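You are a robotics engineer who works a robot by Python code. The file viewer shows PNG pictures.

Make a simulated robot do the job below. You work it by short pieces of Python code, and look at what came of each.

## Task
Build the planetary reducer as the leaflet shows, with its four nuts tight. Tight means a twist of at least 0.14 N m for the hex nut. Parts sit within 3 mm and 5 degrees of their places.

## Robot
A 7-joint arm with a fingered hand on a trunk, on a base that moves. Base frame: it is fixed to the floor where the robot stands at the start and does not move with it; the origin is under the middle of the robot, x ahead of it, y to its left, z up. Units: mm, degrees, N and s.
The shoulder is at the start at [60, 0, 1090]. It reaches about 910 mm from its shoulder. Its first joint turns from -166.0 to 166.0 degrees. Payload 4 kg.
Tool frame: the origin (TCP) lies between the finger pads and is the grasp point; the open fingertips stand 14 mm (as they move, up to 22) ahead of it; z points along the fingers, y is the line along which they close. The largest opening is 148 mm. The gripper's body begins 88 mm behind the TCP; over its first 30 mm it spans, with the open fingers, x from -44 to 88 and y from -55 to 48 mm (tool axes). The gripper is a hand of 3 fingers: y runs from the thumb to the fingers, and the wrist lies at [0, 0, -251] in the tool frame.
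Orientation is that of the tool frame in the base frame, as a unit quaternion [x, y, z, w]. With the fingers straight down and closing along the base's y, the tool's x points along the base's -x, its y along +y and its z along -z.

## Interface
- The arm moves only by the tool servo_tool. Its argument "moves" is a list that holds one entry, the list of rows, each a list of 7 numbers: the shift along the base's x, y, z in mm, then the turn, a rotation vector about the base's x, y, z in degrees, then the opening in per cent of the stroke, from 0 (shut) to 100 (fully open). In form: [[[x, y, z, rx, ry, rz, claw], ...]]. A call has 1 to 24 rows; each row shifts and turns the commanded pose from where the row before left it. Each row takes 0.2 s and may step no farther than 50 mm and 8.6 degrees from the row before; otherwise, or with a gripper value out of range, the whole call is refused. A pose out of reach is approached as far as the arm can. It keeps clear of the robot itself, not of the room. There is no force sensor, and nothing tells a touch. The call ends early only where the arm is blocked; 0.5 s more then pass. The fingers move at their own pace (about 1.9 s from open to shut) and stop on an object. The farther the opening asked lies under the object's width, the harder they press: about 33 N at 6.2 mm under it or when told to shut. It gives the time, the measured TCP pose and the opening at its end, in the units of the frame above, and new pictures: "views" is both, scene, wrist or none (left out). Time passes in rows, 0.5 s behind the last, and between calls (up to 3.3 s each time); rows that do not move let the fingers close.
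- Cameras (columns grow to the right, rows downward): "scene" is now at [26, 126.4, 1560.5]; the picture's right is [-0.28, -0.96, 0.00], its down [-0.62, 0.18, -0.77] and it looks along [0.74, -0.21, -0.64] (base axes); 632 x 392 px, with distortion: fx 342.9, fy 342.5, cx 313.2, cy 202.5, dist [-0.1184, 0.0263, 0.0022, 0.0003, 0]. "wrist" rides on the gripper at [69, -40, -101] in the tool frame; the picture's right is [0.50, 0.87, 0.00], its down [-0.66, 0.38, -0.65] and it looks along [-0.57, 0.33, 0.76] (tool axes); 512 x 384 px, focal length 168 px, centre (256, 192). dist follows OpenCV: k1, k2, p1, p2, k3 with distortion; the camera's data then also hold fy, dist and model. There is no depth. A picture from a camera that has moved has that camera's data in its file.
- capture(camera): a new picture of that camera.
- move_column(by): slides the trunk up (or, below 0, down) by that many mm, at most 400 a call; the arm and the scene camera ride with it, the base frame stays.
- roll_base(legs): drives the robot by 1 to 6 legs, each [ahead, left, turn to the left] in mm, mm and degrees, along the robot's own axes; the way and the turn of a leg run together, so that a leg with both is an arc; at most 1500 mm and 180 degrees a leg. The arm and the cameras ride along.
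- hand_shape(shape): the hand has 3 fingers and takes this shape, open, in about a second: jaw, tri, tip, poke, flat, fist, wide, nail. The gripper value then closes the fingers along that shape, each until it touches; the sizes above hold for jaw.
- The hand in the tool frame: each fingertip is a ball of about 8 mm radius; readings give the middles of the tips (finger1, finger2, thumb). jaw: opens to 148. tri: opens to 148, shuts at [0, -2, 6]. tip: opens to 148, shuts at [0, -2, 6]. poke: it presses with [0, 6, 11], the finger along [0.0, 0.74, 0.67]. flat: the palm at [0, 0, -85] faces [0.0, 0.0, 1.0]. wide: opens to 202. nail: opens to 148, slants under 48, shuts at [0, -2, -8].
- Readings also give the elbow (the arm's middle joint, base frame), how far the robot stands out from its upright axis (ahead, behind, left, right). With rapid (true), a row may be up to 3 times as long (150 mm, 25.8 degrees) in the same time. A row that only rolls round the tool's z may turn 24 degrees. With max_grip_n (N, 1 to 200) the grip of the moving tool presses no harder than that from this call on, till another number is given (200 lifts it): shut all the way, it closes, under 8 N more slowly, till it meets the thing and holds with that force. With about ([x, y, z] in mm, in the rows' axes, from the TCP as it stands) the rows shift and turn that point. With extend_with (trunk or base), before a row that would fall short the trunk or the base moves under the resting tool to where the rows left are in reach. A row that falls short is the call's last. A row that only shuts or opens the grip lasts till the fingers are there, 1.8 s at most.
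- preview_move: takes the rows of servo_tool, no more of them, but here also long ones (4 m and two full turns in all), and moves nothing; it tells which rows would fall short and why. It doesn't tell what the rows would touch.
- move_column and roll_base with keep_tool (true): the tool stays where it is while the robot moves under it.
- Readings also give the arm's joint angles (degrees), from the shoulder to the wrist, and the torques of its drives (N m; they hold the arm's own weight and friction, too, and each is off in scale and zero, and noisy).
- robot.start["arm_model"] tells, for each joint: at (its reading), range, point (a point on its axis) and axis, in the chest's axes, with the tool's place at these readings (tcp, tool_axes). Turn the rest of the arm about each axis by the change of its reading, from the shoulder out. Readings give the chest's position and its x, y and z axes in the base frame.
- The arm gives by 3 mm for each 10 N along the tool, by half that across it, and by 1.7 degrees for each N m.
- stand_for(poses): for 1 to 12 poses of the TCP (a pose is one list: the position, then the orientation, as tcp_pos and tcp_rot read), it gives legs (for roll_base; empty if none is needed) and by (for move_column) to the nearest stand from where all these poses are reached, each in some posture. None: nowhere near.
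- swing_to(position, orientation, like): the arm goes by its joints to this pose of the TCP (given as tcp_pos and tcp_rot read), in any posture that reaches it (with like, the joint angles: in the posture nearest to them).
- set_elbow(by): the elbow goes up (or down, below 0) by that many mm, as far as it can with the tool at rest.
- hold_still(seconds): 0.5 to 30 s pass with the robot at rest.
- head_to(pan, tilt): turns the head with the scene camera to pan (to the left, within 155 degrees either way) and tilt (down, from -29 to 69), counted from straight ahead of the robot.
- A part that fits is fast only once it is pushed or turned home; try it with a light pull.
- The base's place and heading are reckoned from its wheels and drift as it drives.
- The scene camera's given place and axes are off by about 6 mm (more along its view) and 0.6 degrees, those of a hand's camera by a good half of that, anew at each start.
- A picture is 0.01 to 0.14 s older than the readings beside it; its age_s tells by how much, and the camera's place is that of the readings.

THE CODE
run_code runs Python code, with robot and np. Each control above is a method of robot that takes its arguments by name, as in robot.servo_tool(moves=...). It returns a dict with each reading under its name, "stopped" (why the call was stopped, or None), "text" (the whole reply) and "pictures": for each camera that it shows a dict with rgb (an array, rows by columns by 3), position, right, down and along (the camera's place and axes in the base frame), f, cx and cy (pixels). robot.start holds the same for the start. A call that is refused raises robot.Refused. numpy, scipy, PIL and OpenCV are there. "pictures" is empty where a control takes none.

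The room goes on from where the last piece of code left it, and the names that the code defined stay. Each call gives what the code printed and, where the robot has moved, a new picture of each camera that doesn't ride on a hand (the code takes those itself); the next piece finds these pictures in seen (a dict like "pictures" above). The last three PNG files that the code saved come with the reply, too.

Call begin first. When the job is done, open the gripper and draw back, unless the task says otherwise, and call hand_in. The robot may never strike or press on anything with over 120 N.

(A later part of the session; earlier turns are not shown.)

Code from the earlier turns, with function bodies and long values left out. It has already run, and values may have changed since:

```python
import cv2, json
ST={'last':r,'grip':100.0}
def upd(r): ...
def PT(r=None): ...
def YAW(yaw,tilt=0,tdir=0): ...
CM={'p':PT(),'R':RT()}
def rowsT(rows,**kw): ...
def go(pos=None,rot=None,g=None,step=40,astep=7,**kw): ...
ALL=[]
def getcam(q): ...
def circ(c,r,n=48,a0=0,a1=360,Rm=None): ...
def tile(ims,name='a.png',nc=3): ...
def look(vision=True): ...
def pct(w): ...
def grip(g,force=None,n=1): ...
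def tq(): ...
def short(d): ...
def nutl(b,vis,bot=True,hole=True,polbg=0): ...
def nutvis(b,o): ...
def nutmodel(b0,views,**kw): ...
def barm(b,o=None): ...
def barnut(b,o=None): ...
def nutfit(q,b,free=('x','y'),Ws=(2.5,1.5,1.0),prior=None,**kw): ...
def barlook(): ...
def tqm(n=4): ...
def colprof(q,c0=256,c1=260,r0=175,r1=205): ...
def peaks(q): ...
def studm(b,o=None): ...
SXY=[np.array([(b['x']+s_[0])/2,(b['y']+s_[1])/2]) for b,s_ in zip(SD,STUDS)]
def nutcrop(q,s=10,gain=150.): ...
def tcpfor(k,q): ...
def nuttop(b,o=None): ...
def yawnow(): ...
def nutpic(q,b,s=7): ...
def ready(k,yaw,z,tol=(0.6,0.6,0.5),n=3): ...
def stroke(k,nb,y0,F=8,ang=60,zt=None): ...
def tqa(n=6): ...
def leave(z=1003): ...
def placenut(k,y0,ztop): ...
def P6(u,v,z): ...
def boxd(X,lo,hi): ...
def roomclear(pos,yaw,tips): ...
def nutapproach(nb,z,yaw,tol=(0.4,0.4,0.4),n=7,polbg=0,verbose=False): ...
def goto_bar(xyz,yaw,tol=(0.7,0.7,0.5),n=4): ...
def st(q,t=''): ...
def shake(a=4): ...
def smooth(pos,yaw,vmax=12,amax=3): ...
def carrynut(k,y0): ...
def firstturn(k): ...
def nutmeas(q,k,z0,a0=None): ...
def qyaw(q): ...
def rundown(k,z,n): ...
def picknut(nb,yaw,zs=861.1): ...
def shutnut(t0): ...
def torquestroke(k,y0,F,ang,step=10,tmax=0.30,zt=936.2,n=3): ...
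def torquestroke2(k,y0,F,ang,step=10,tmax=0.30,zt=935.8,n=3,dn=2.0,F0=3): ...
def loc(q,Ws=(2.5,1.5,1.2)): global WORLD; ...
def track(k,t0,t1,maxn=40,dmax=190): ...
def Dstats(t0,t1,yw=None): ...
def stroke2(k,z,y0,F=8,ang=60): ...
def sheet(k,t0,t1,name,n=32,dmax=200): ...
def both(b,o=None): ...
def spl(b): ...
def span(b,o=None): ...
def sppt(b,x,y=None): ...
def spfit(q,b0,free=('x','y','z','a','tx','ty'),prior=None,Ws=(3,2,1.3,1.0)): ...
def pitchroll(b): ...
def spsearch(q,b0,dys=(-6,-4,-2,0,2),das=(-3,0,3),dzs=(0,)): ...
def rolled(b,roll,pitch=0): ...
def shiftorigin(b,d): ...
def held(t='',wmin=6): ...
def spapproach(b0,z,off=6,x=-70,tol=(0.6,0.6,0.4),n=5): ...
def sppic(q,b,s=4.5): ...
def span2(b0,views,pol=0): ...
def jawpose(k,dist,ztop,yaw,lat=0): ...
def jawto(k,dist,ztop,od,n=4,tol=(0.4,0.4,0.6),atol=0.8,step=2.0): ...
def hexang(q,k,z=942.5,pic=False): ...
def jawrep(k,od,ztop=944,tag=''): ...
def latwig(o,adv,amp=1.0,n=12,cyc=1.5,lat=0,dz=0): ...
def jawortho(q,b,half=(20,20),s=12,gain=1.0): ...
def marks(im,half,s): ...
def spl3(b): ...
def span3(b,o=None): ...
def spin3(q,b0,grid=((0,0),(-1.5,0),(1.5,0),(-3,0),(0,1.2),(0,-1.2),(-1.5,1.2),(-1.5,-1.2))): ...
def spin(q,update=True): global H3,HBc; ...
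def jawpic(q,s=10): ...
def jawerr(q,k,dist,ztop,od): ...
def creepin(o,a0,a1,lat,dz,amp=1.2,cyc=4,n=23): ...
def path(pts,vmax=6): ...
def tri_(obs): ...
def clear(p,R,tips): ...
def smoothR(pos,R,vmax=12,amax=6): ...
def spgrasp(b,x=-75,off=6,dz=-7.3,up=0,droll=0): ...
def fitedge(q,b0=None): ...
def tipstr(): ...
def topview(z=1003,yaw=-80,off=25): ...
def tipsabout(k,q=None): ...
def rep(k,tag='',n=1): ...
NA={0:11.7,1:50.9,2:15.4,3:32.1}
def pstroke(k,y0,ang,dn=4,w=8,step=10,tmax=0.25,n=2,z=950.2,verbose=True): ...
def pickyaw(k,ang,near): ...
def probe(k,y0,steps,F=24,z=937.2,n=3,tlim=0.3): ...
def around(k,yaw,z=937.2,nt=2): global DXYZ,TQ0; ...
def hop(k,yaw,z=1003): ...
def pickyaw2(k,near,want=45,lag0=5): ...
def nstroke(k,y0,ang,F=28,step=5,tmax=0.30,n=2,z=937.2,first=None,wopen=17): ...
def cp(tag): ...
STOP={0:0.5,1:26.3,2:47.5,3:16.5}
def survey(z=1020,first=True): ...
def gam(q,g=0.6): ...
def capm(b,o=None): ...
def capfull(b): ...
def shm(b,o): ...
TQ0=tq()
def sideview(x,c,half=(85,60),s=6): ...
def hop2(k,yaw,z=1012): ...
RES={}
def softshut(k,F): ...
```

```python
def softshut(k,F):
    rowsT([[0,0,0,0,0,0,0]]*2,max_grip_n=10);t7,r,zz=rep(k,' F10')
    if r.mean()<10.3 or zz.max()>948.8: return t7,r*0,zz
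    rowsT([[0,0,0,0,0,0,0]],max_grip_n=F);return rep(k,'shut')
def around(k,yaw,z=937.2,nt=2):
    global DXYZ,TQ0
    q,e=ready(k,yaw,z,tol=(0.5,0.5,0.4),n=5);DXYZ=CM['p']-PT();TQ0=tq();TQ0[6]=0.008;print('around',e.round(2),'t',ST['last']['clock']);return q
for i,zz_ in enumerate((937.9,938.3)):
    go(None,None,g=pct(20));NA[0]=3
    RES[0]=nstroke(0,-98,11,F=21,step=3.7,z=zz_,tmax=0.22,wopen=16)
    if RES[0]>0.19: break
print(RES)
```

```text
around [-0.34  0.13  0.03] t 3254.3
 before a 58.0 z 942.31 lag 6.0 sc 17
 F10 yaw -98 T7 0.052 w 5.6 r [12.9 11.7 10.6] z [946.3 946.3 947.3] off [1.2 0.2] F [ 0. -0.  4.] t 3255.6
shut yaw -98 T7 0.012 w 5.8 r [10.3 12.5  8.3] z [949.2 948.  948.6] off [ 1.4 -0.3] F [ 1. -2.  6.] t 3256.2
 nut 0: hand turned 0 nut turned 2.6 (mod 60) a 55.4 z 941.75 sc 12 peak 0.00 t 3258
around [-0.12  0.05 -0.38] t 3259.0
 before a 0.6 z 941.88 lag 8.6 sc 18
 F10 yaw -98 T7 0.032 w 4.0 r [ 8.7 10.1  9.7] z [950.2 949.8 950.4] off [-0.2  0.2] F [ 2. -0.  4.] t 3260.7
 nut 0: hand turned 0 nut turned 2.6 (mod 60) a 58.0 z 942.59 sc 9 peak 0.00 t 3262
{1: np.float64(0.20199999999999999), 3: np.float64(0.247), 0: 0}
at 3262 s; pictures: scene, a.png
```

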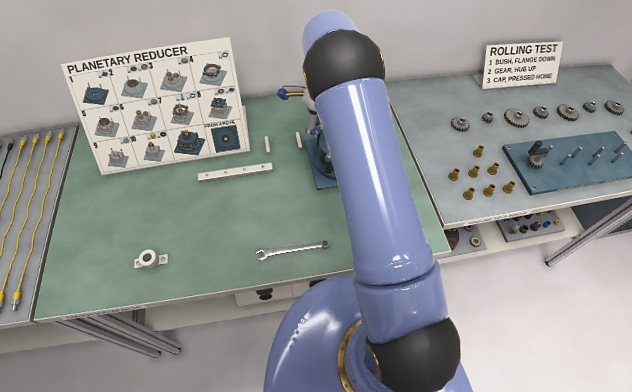

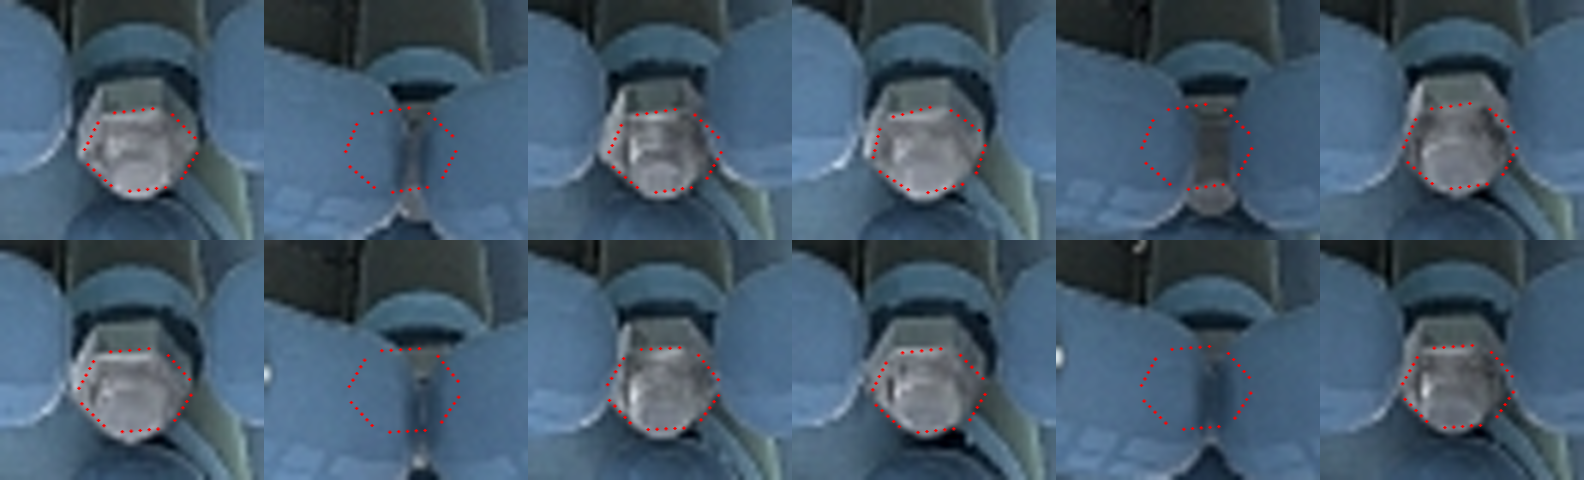

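```python
go(None,None,g=pct(20));go([*SXY[0],940],step=2);NA[0]=59.5
RES[0]=nstroke(0,-49,14,F=24,step=3.5,z=937.3,tmax=0.22,wopen=17)
print(RES)
```

```text
around [0.68 0.58 0.97] t 3267.5
 before a 16.4 z 941.59 lag -24.6 sc 13
 F10 yaw -49 T7 0.002 w 6.8 r [ 9.2 11.7 13.5] z [948.6 946.9 946.1] off [-0.7 -1.3] F [ 2. -1. 12.] t 3268.8
shut yaw -49 T7 0.022 w 5.5 r [ 8.4  9.6 10. ] z [947.4 948.5 948.2] off [-0.9 -0.5] F [ 2. -1.  7.] t 3269.5
 nut 0: hand turned 0 nut turned 13.3 (mod 60) a 3.1 z 942.72 sc 13 peak 0.00 t 3271
{1: np.float64(0.20199999999999999), 3: np.float64(0.247), 0: 0}
at 3271 s; pictures: scene, a.png
```

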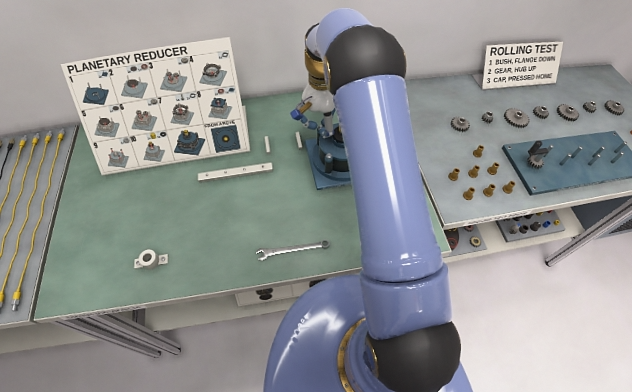

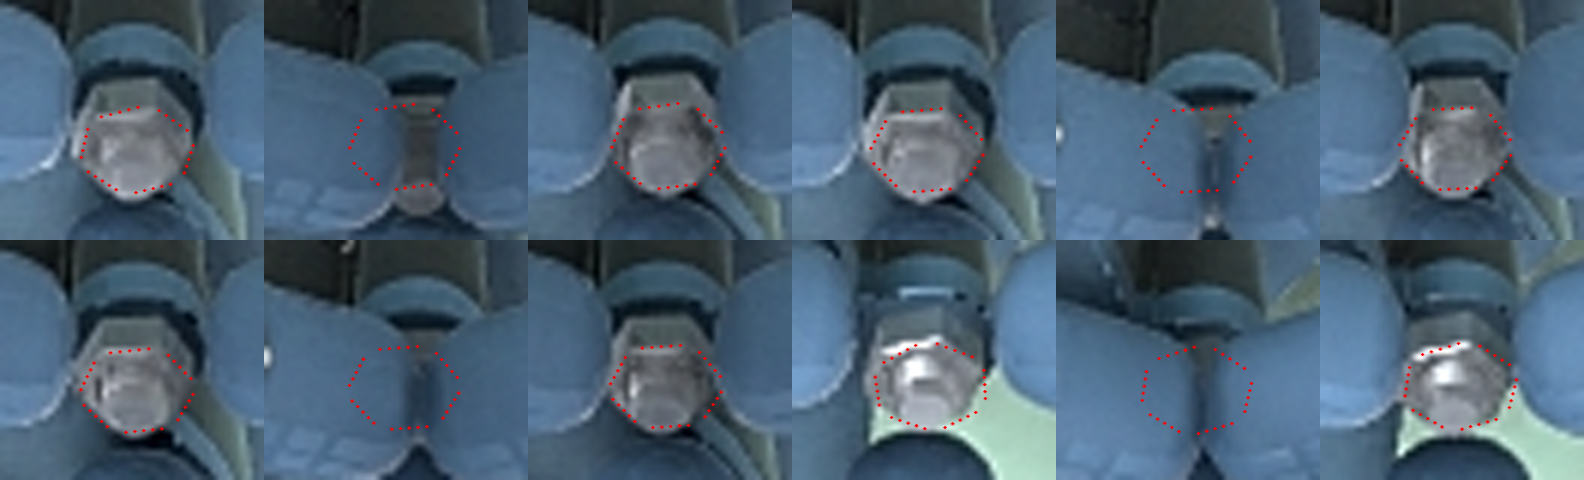

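```python
def softshut(k,F):
    for w_ in (12,8.5):
        rowsT([[0,0,0,0,0,0,pct(w_)]],max_grip_n=200);t7,r,zz=rep(k,' w%g'%w_)
        if r.mean()<10.3 or zz.max()>949.2: return t7,r*0,zz
    rowsT([[0,0,0,0,0,0,pct(WF)]],max_grip_n=200);return rep(k,'shut')
WF=3.5
go(None,None,g=pct(20));go([*SXY[0],940],step=2);NA[0]=59.5
RES[0]=nstroke(0,-99,11,F=24,step=3.7,z=937.5,tmax=0.22,wopen=16)
print(RES)
```

```text
around [-0.15 -0.19 -0.01] t 3276.5
 before a 8.8 z 942.13 lag 17.8 sc 16
 w12 yaw -99 T7 -0.008 w 10.2 r [10.5  9.9  9.8] z [949.2 949.7 949.4] off [1.  0.1] F [ 2. -1.  3.] t 3277.8
 nut 0: hand turned 0 nut turned 9.8 (mod 60) a 58.9 z 942.03 sc 10 peak 0.00 t 3279
{1: np.float64(0.20199999999999999), 3: np.float64(0.247), 0: 0}
at 3279 s; pictures: scene, a.png
```

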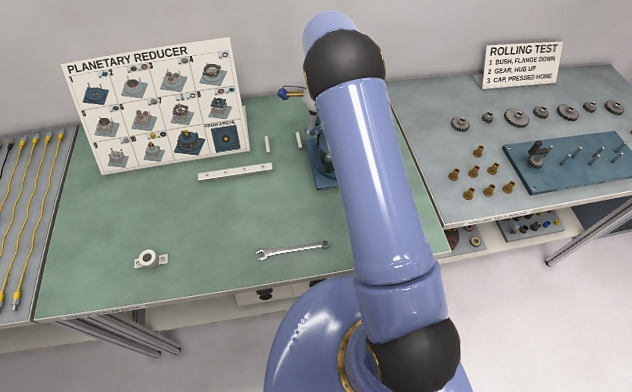

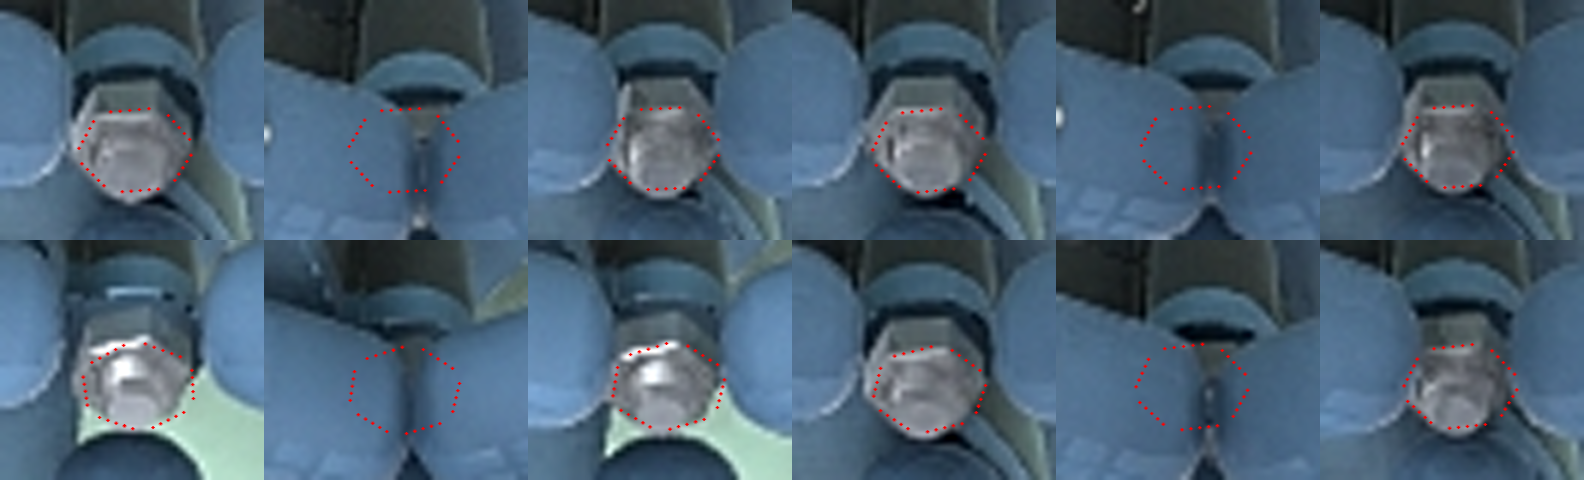

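```python
ims=[]
for k,t0,t1 in ((0,3020,3023),(0,3275,3277),(0,3253,3255),(1,3210,3212),(1,2890,2892),(2,2825,2828),(2,2839,2841),(3,3194,3196)):
    x=[x for x in ALL if x['cam']=='wrist' and t0<=x['r']['clock']<=t1 and 'sd' in x][-1]
    t=np.array(x['r']['fingertips']);print(k,x['r']['clock'],'tcp',(x['tool'][0]-[*SXY[k],0]).round(1),'tips z',t[:,2],'w',x['r']['gripper_width'],'tilt',np.degrees(x['tool'][1][:2,2]).round(2))
    c=np.array([*SXY[k],941.]);im=sideview(x,c,(14,14),14).copy();o=getcam(x)[0];d=c-o;f=d/np.linalg.norm(d);r_=np.cross(f,[0,0,1]);r_/=np.linalg.norm(r_);up=np.cross(r_,f)
    for X in np.vstack([circ([*SXY[k],942.],7.5,24)[0],circ([*SXY[k],946.6],2.9,12)[0],circ([*SXY[k],935.6],9.5,24)[0]]):
        v=X-o;v=o+v*(d@f)/(v@f)-c;cv2.circle(im,(int(196+14*v@r_),int(196-14*v@up)),1,(255,0,0),-1)
    cv2.putText(im,'n%d %d'%(k,x['r']['clock']),(3,18),cv2.FONT_HERSHEY_SIMPLEX,0.6,(255,255,0),2);ims.append(im)
tile(ims,'c.png',4)
```

```text
0 3021.5 tcp [ -0.7   0.3 937.8] tips z [-7.9 -7.3 -8. ] w 20.0 tilt [-0.1   0.03]
0 3276.5 tcp [  0.1   0.2 937.5] tips z [-8.2 -8.2 -8.5] w 19.7 tilt [0.16 0.02]
0 3254.3 tcp [  0.3  -0.1 937.9] tips z [-8.1 -7.6 -8.3] w 19.8 tilt [0.22 0.13]
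1 3211.1 tcp [ -0.1   0.1 937.5] tips z [-8.3 -8.7 -7.8] w 20.1 tilt [-0.16  0.03]
1 2891.1 tcp [  0.1  -0.7 936.9] tips z [-7.8 -8.6 -8.7] w 20.2 tilt [-0.08  0.16]
2 2827.2 tcp [  0.7   0.9 936.8] tips z [-9.  -8.3 -7.9] w 19.5 tilt [-0.24 -0.45]
2 2840.0 tcp [ -0.4  -0.4 937.9] tips z [-8.1 -8.2 -7.6] w 18.8 tilt [0.16 0.12]
3 3195.2 tcp [ -0.2   0.5 937.8] tips z [-7.6 -7.5 -8. ] w 18.8 tilt [-0.19  0.14]
at 3279 s; pictures: c.png
```

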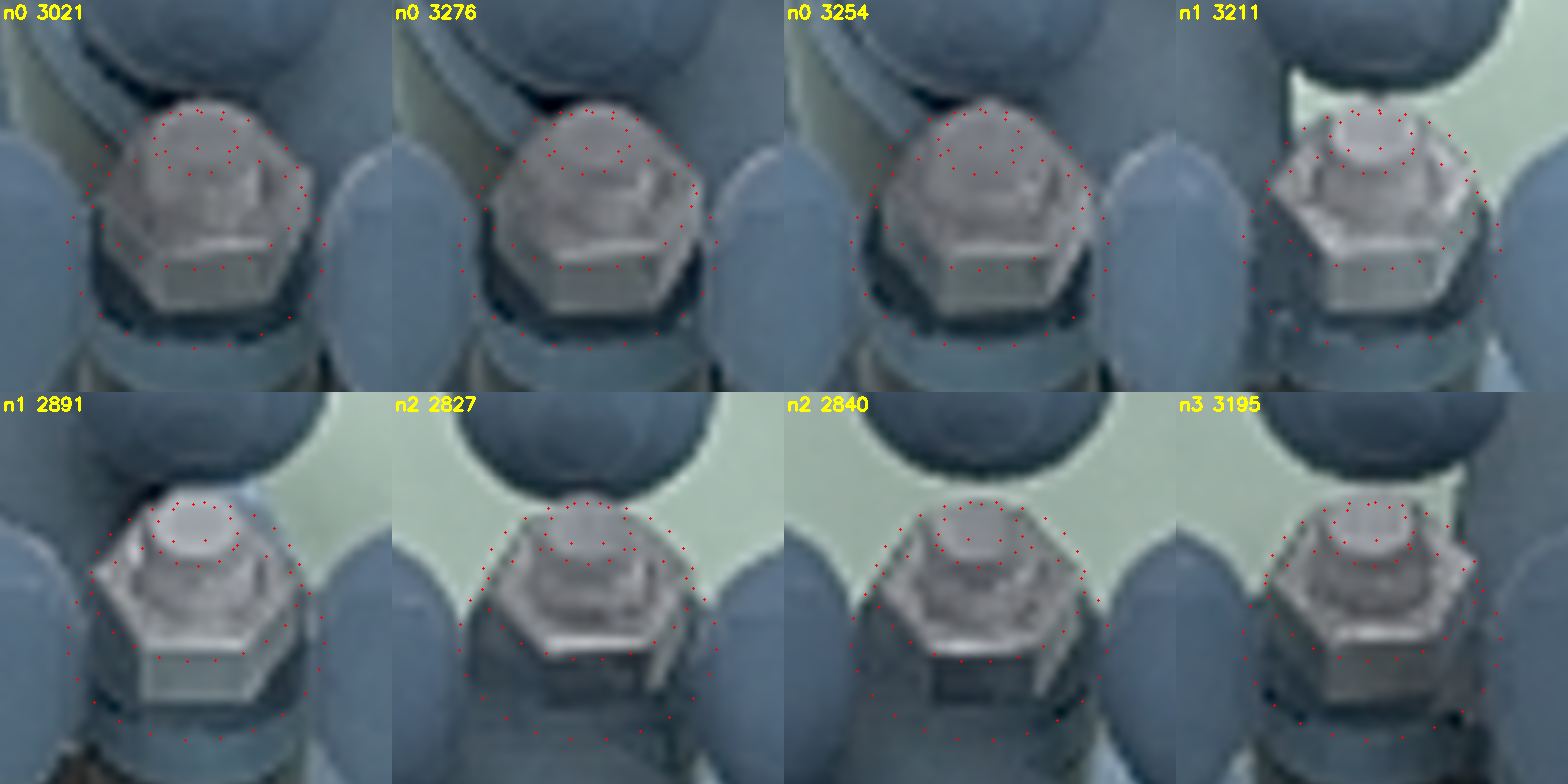

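```python
def softshut(k,F):
    rowsT([[0,0,0,0,0,0,0]]*2,max_grip_n=10)
    t7,r,zz=rep(k,' F10')
    if r.mean()<10.3 or zz.max()>948.8:
        return t7,r*0,zz
    rowsT([[0,0,0,0,0,0,0]],max_grip_n=F)
    return rep(k,'shut')
print(NA,RES,STOP)
```

```text
{0: np.float64(58.936442637195725), 1: np.float64(24.3648933173667), 2: np.float64(50.333191497681234), 3: np.float64(20.532872563865247)} {1: np.float64(0.20199999999999999), 3: np.float64(0.247), 0: 0} {0: 0.5, 1: 26.3, 2: 47.5, 3: 16.5}
at 3279 s; pictures: none, as the robot has not moved
```

```python
NA[2]=49;hop2(2,-108);RES[2]=nstroke(2,-108,16,F=24,step=4,z=937.2,tmax=0.24,wopen=16)
print(RES)
```

```text
around [ 0.45 -0.12 -0.1 ] t 3286.5
 before a 49.7 z 941.81 lag 7.7 sc 22
 F10 yaw -108 T7 0.002 w 6.3 r [10.8 12.8 11.2] z [946.9 946.9 946.7] off [-0.9 -0.3] F [-1.  0.  5.] t 3287.7
shut yaw -108 T7 0.072 w 5.4 r [ 7.7 11.7  9.3] z [947.3 949.1 948.8] off [-1.2 -1.4] F [-0. -0.  6.] t 3288.1
 nut 2: hand turned 0 nut turned -3.5 (mod 60) a 53.3 z 942.79 sc 9 peak 0.00 t 3290
{1: np.float64(0.20199999999999999), 3: np.float64(0.247), 0: 0, 2: 0}
at 3290 s; pictures: scene, a.png
```

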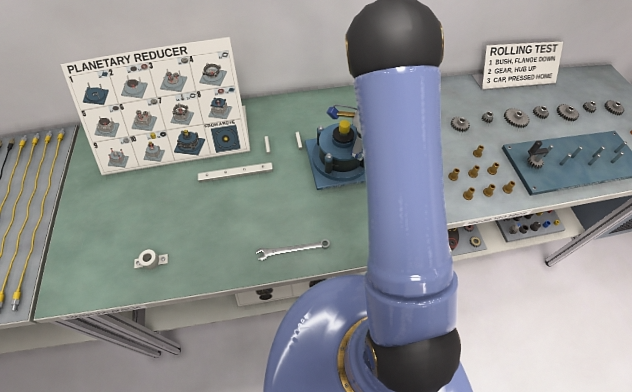

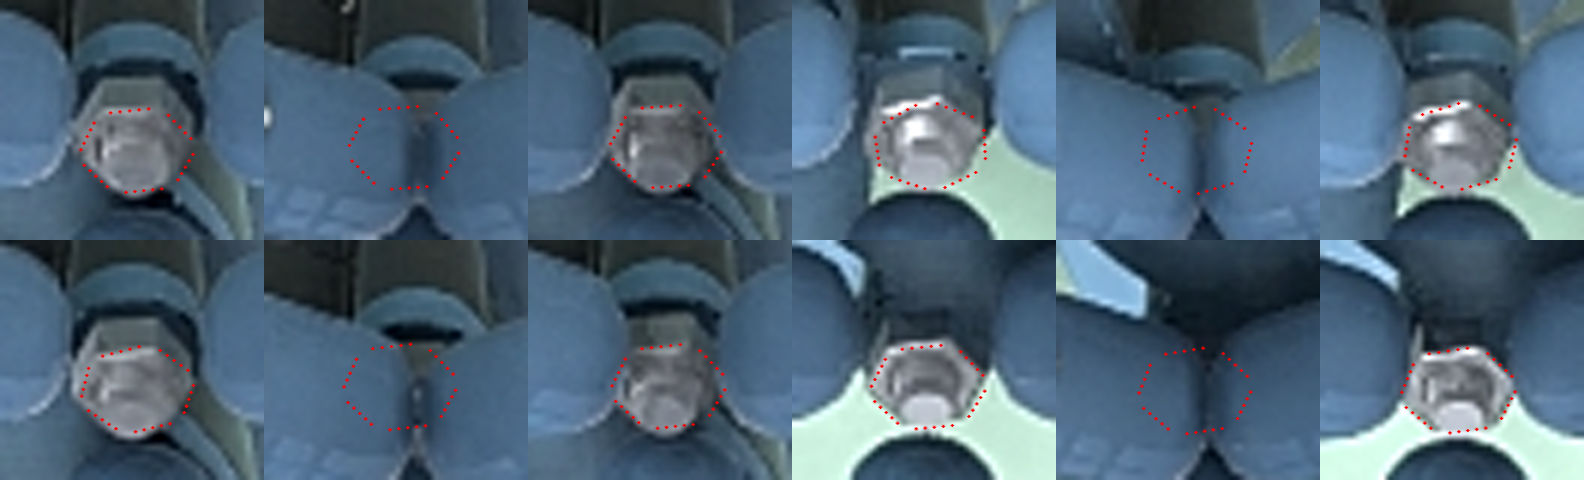

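```python
NA[2]=49.7;RES[2]=nstroke(2,-108,16,F=22,step=4,z=936.4,tmax=0.22,wopen=16)
print(RES)
```

```text
around [-0.79  0.61  0.7 ] t 3292.7
 before a 53.0 z 941.86 lag 11.0 sc 9
 F10 yaw -108 T7 0.072 w 7.4 r [ 9.1 14.8 11.3] z [946.  946.3 944.8] off [-0.9 -2.2] F [1. 0. 8.] t 3293.8
shut yaw -108 T7 0.112 w 6.1 r [ 8.6 14.6 10.5] z [947.8 946.9 945.5] off [ 0.1 -2.3] F [ 0. -0.  8.] t 3294.5
 yaw -112 T7 0.147 w 6.2 r [ 8.4 14.9 10.4] z [947.9 947.  945.6] off [-0.1 -2.6] F [ 0. -1.  9.] t 3295.5
 yaw -116 T7 0.187 w 6.0 r [ 9.  14.1 10.6] z [946.8 946.  945.3] off [-0.9 -2.7] F [-0. -0. 10.] t 3296.5
 yaw -120 T7 0.192 w 6.0 r [ 7.9 14.1 10.7] z [947.1 946.1 945.4] off [-1.1 -2.7] F [ 0. -0. 11.] t 3297.4
 yaw -124 T7 0.187 w 5.7 r [ 8.2 14.1 10.4] z [947.2 946.2 945.5] off [-1.  -2.7] F [-1. -1. 11.] t 3298.5
 nut 2: hand turned 16 nut turned 5.7 (mod 60) a 47.3 z 942.74 sc 15 peak 0.19 t 3300
{1: np.float64(0.20199999999999999), 3: np.float64(0.247), 0: 0, 2: np.float64(0.192)}
at 3300 s; pictures: scene, a.png
```

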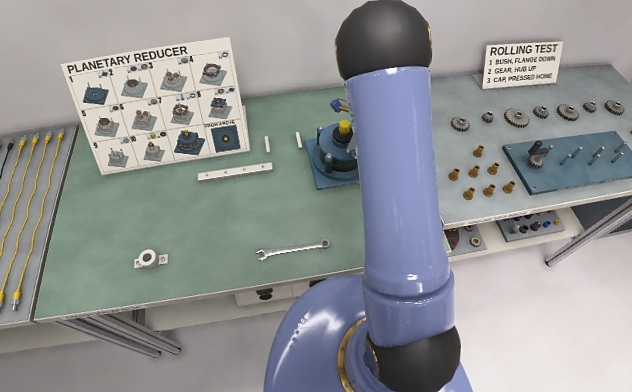

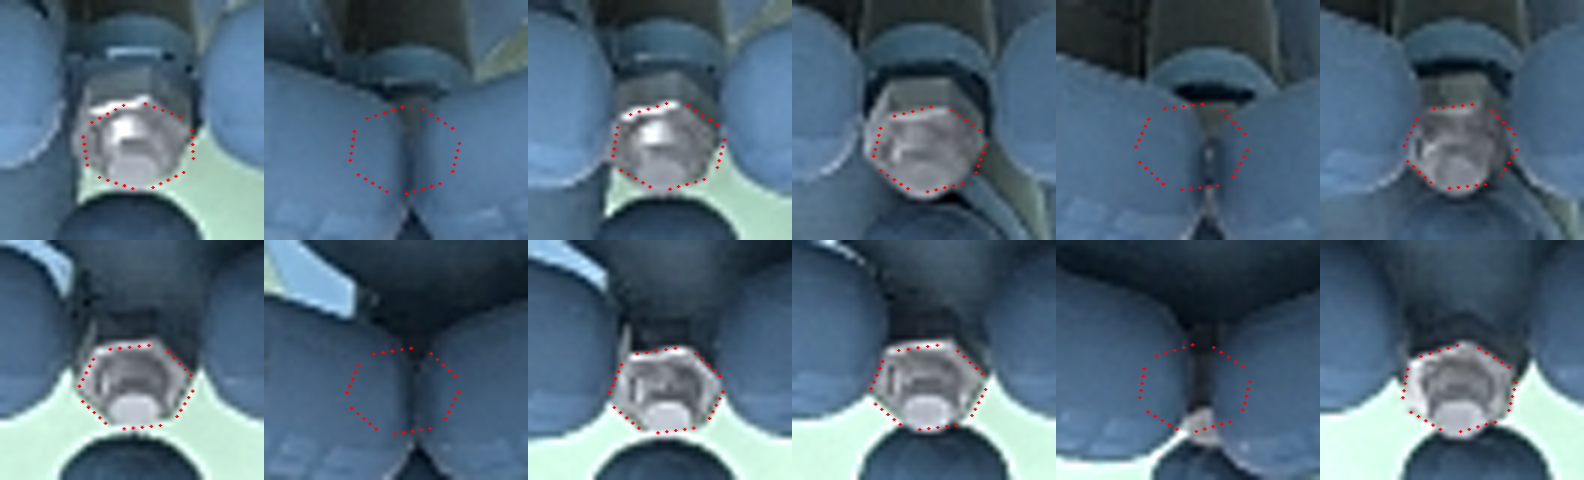

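```python
NA[0]=1.5;hop2(0,-96);RES[0]=nstroke(0,-96,16,F=22,step=4,z=936.3,tmax=0.22,wopen=16)
print(RES)
```

```text
around [ 0.78  0.08 -0.19] t 3309.5
 before a 59.7 z 941.90 lag 5.7 sc 21
 F10 yaw -96 T7 0.022 w 8.5 r [12.2 13.  10.7] z [946.1 946.4 947.5] off [ 0.9 -0.7] F [ 1. -1.  3.] t 3311.0
shut yaw -96 T7 0.092 w 8.2 r [12.2 12.9 10.8] z [946.1 946.4 947.6] off [ 0.8 -0.6] F [ 1. -1.  3.] t 3311.7
 yaw -100 T7 0.172 w 7.9 r [12.3 12.4 10.9] z [946.6 945.9 947.8] off [ 0.6 -0.8] F [-0. -1.  4.] t 3312.9
 yaw -104 T7 0.252 w 7.5 r [12.2 12.8 10.9] z [946.9 946.9 947.9] off [ 0.5 -0.9] F [ 0. -1.  4.] t 3313.8
 nut 0: hand turned 8 nut turned 4.8 (mod 60) a 54.9 z 942.05 sc 9 peak 0.25 t 3315
{1: np.float64(0.20199999999999999), 3: np.float64(0.247), 0: np.float64(0.252), 2: np.float64(0.192)}
at 3315 s; pictures: scene, a.png
```

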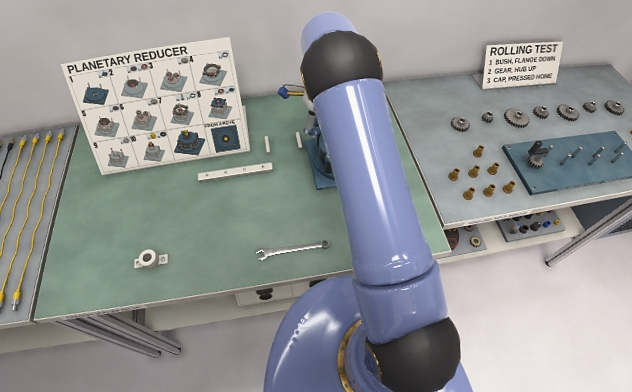

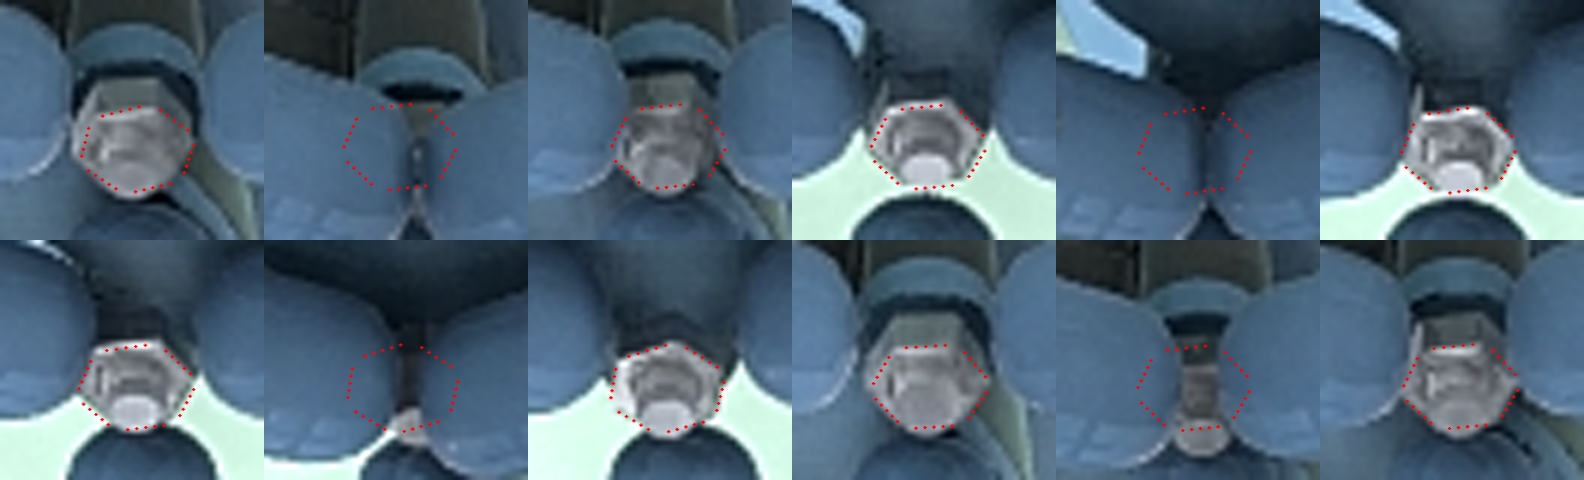

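```python
go([CM['p'][0],CM['p'][1],1030],step=18)
survey(1035)
q=look(True)
from PIL import Image
Image.fromarray(q['rgb']).resize((1280,960),Image.LANCZOS).save('b.png')
```

```text
nut 0 a 56.6 back from stop -3.9 s 17 t 3317.8
nut 1 a 26.4 back from stop 0.1 s 20 t 3317.8
nut 2 a 48.5 back from stop 1.0 s 19 t 3319.3
nut 3 a 16.5 back from stop -0.0 s 13 t 3319.3
at 3319 s; pictures: scene, c.png, b.png
```

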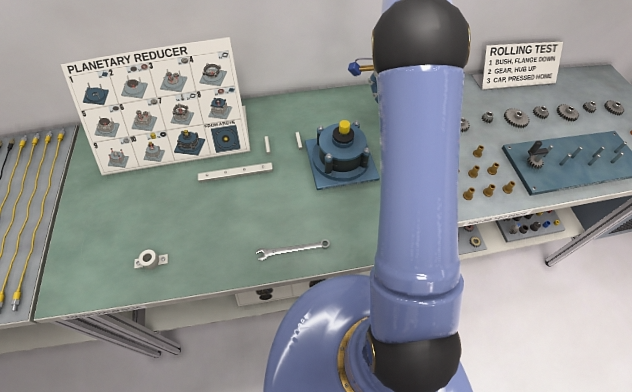

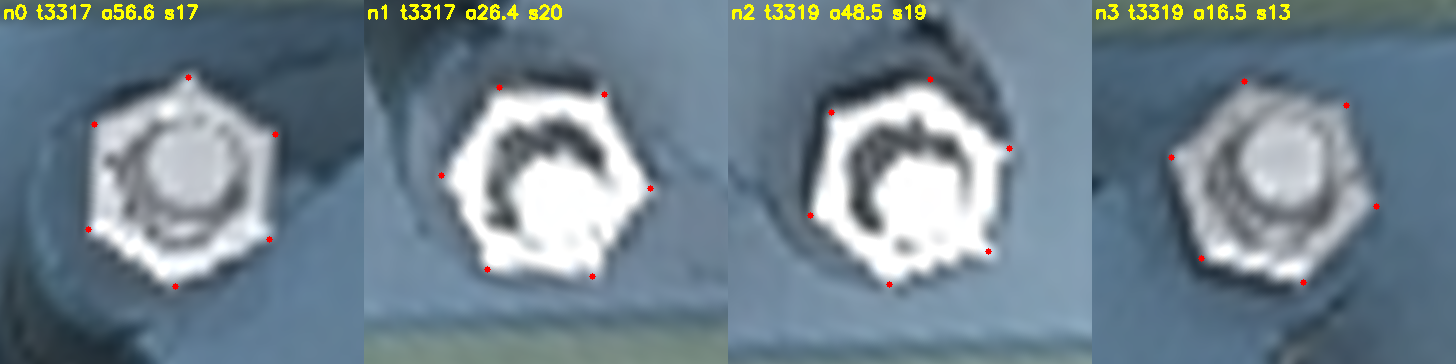

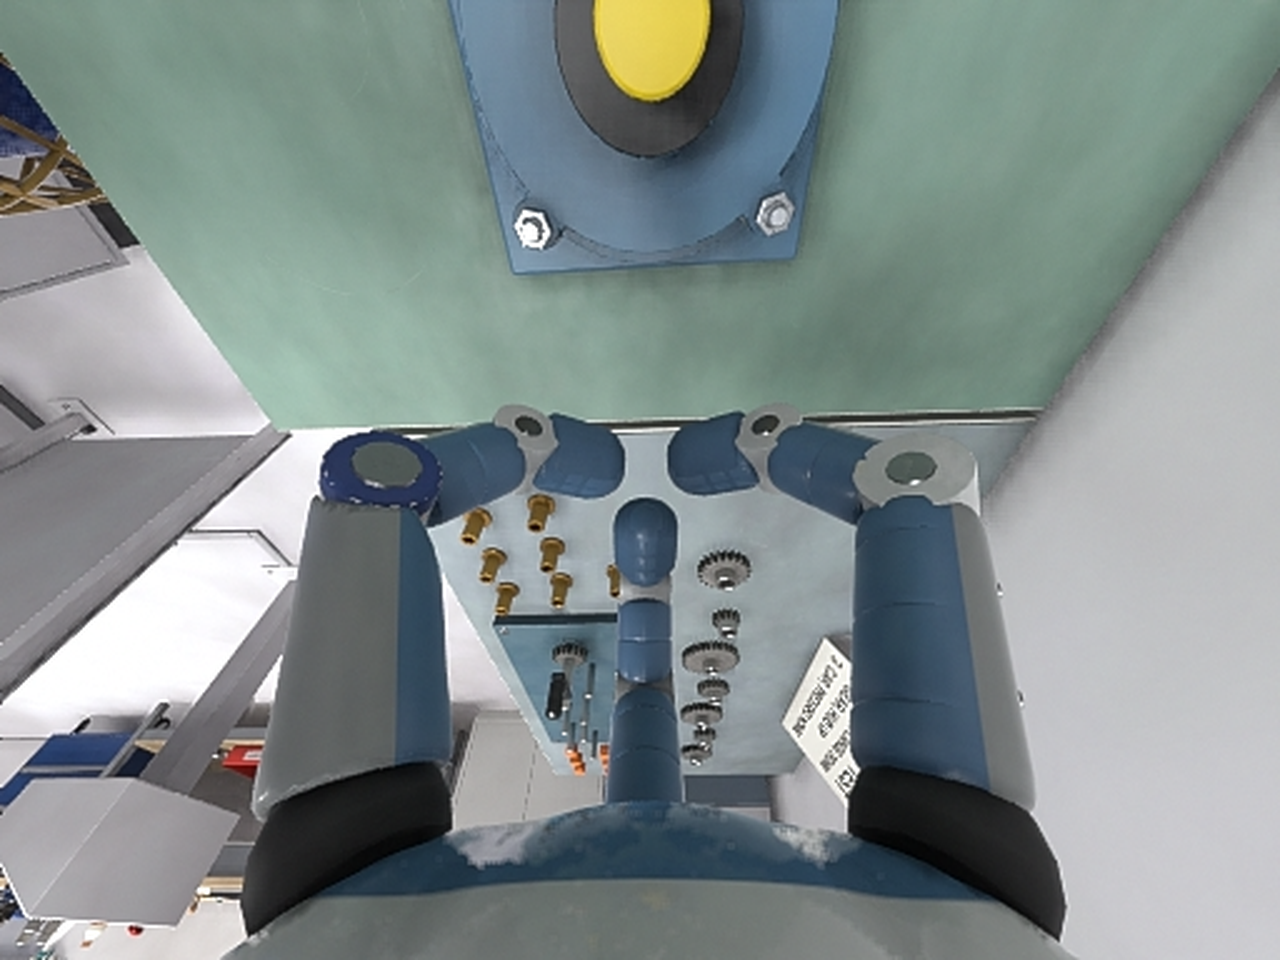

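```python
smooth([816,-400,1080],-92,vmax=30)
smooth([640,-420,1100],-92,vmax=35)
rowsT([[0,0,0,0,0,0,100]],max_grip_n=200)
print(ST['last']['gripper_width'],ST['last']['stopped'],ST['last']['clock'])
s=robot.capture(camera='scene')['pictures']['scene']['rgb']
Image.fromarray(s[20:280,40:440]).resize((1400,910),Image.LANCZOS).save('b.png')
```

```text
148.0 None 3324.3
at 3324 s; pictures: scene, b.png
```

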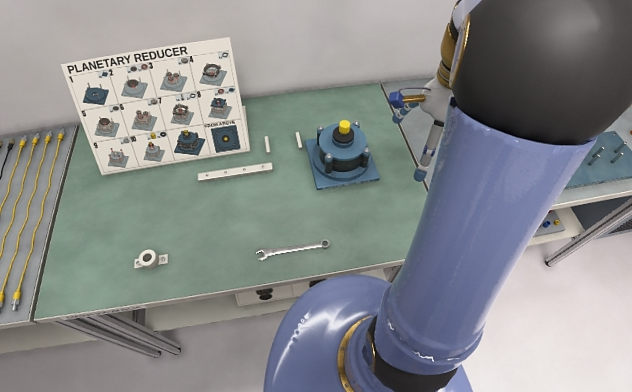

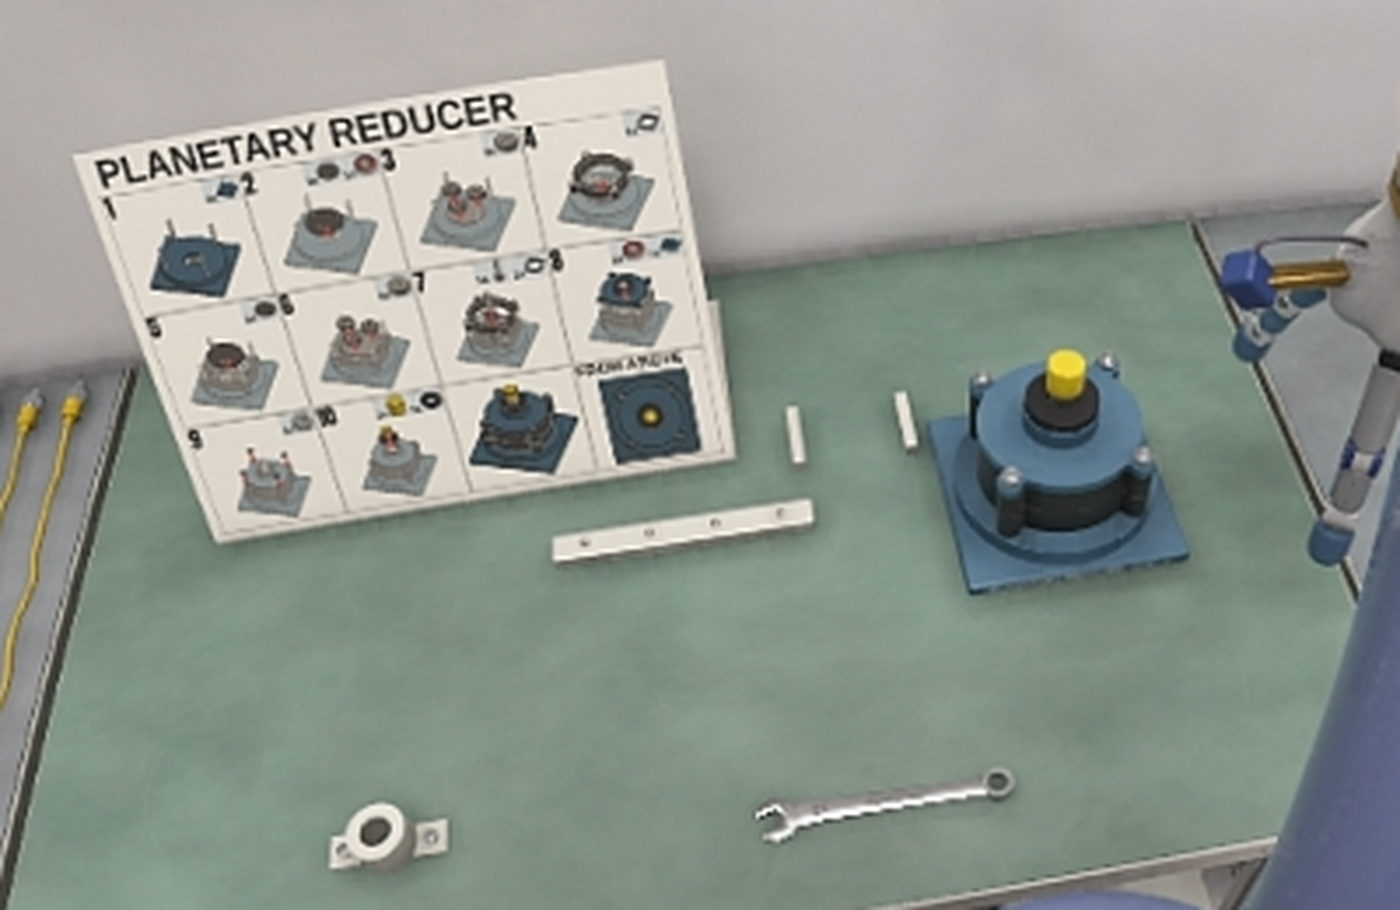

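Request:
hand_in()

```text
Handed in.
```

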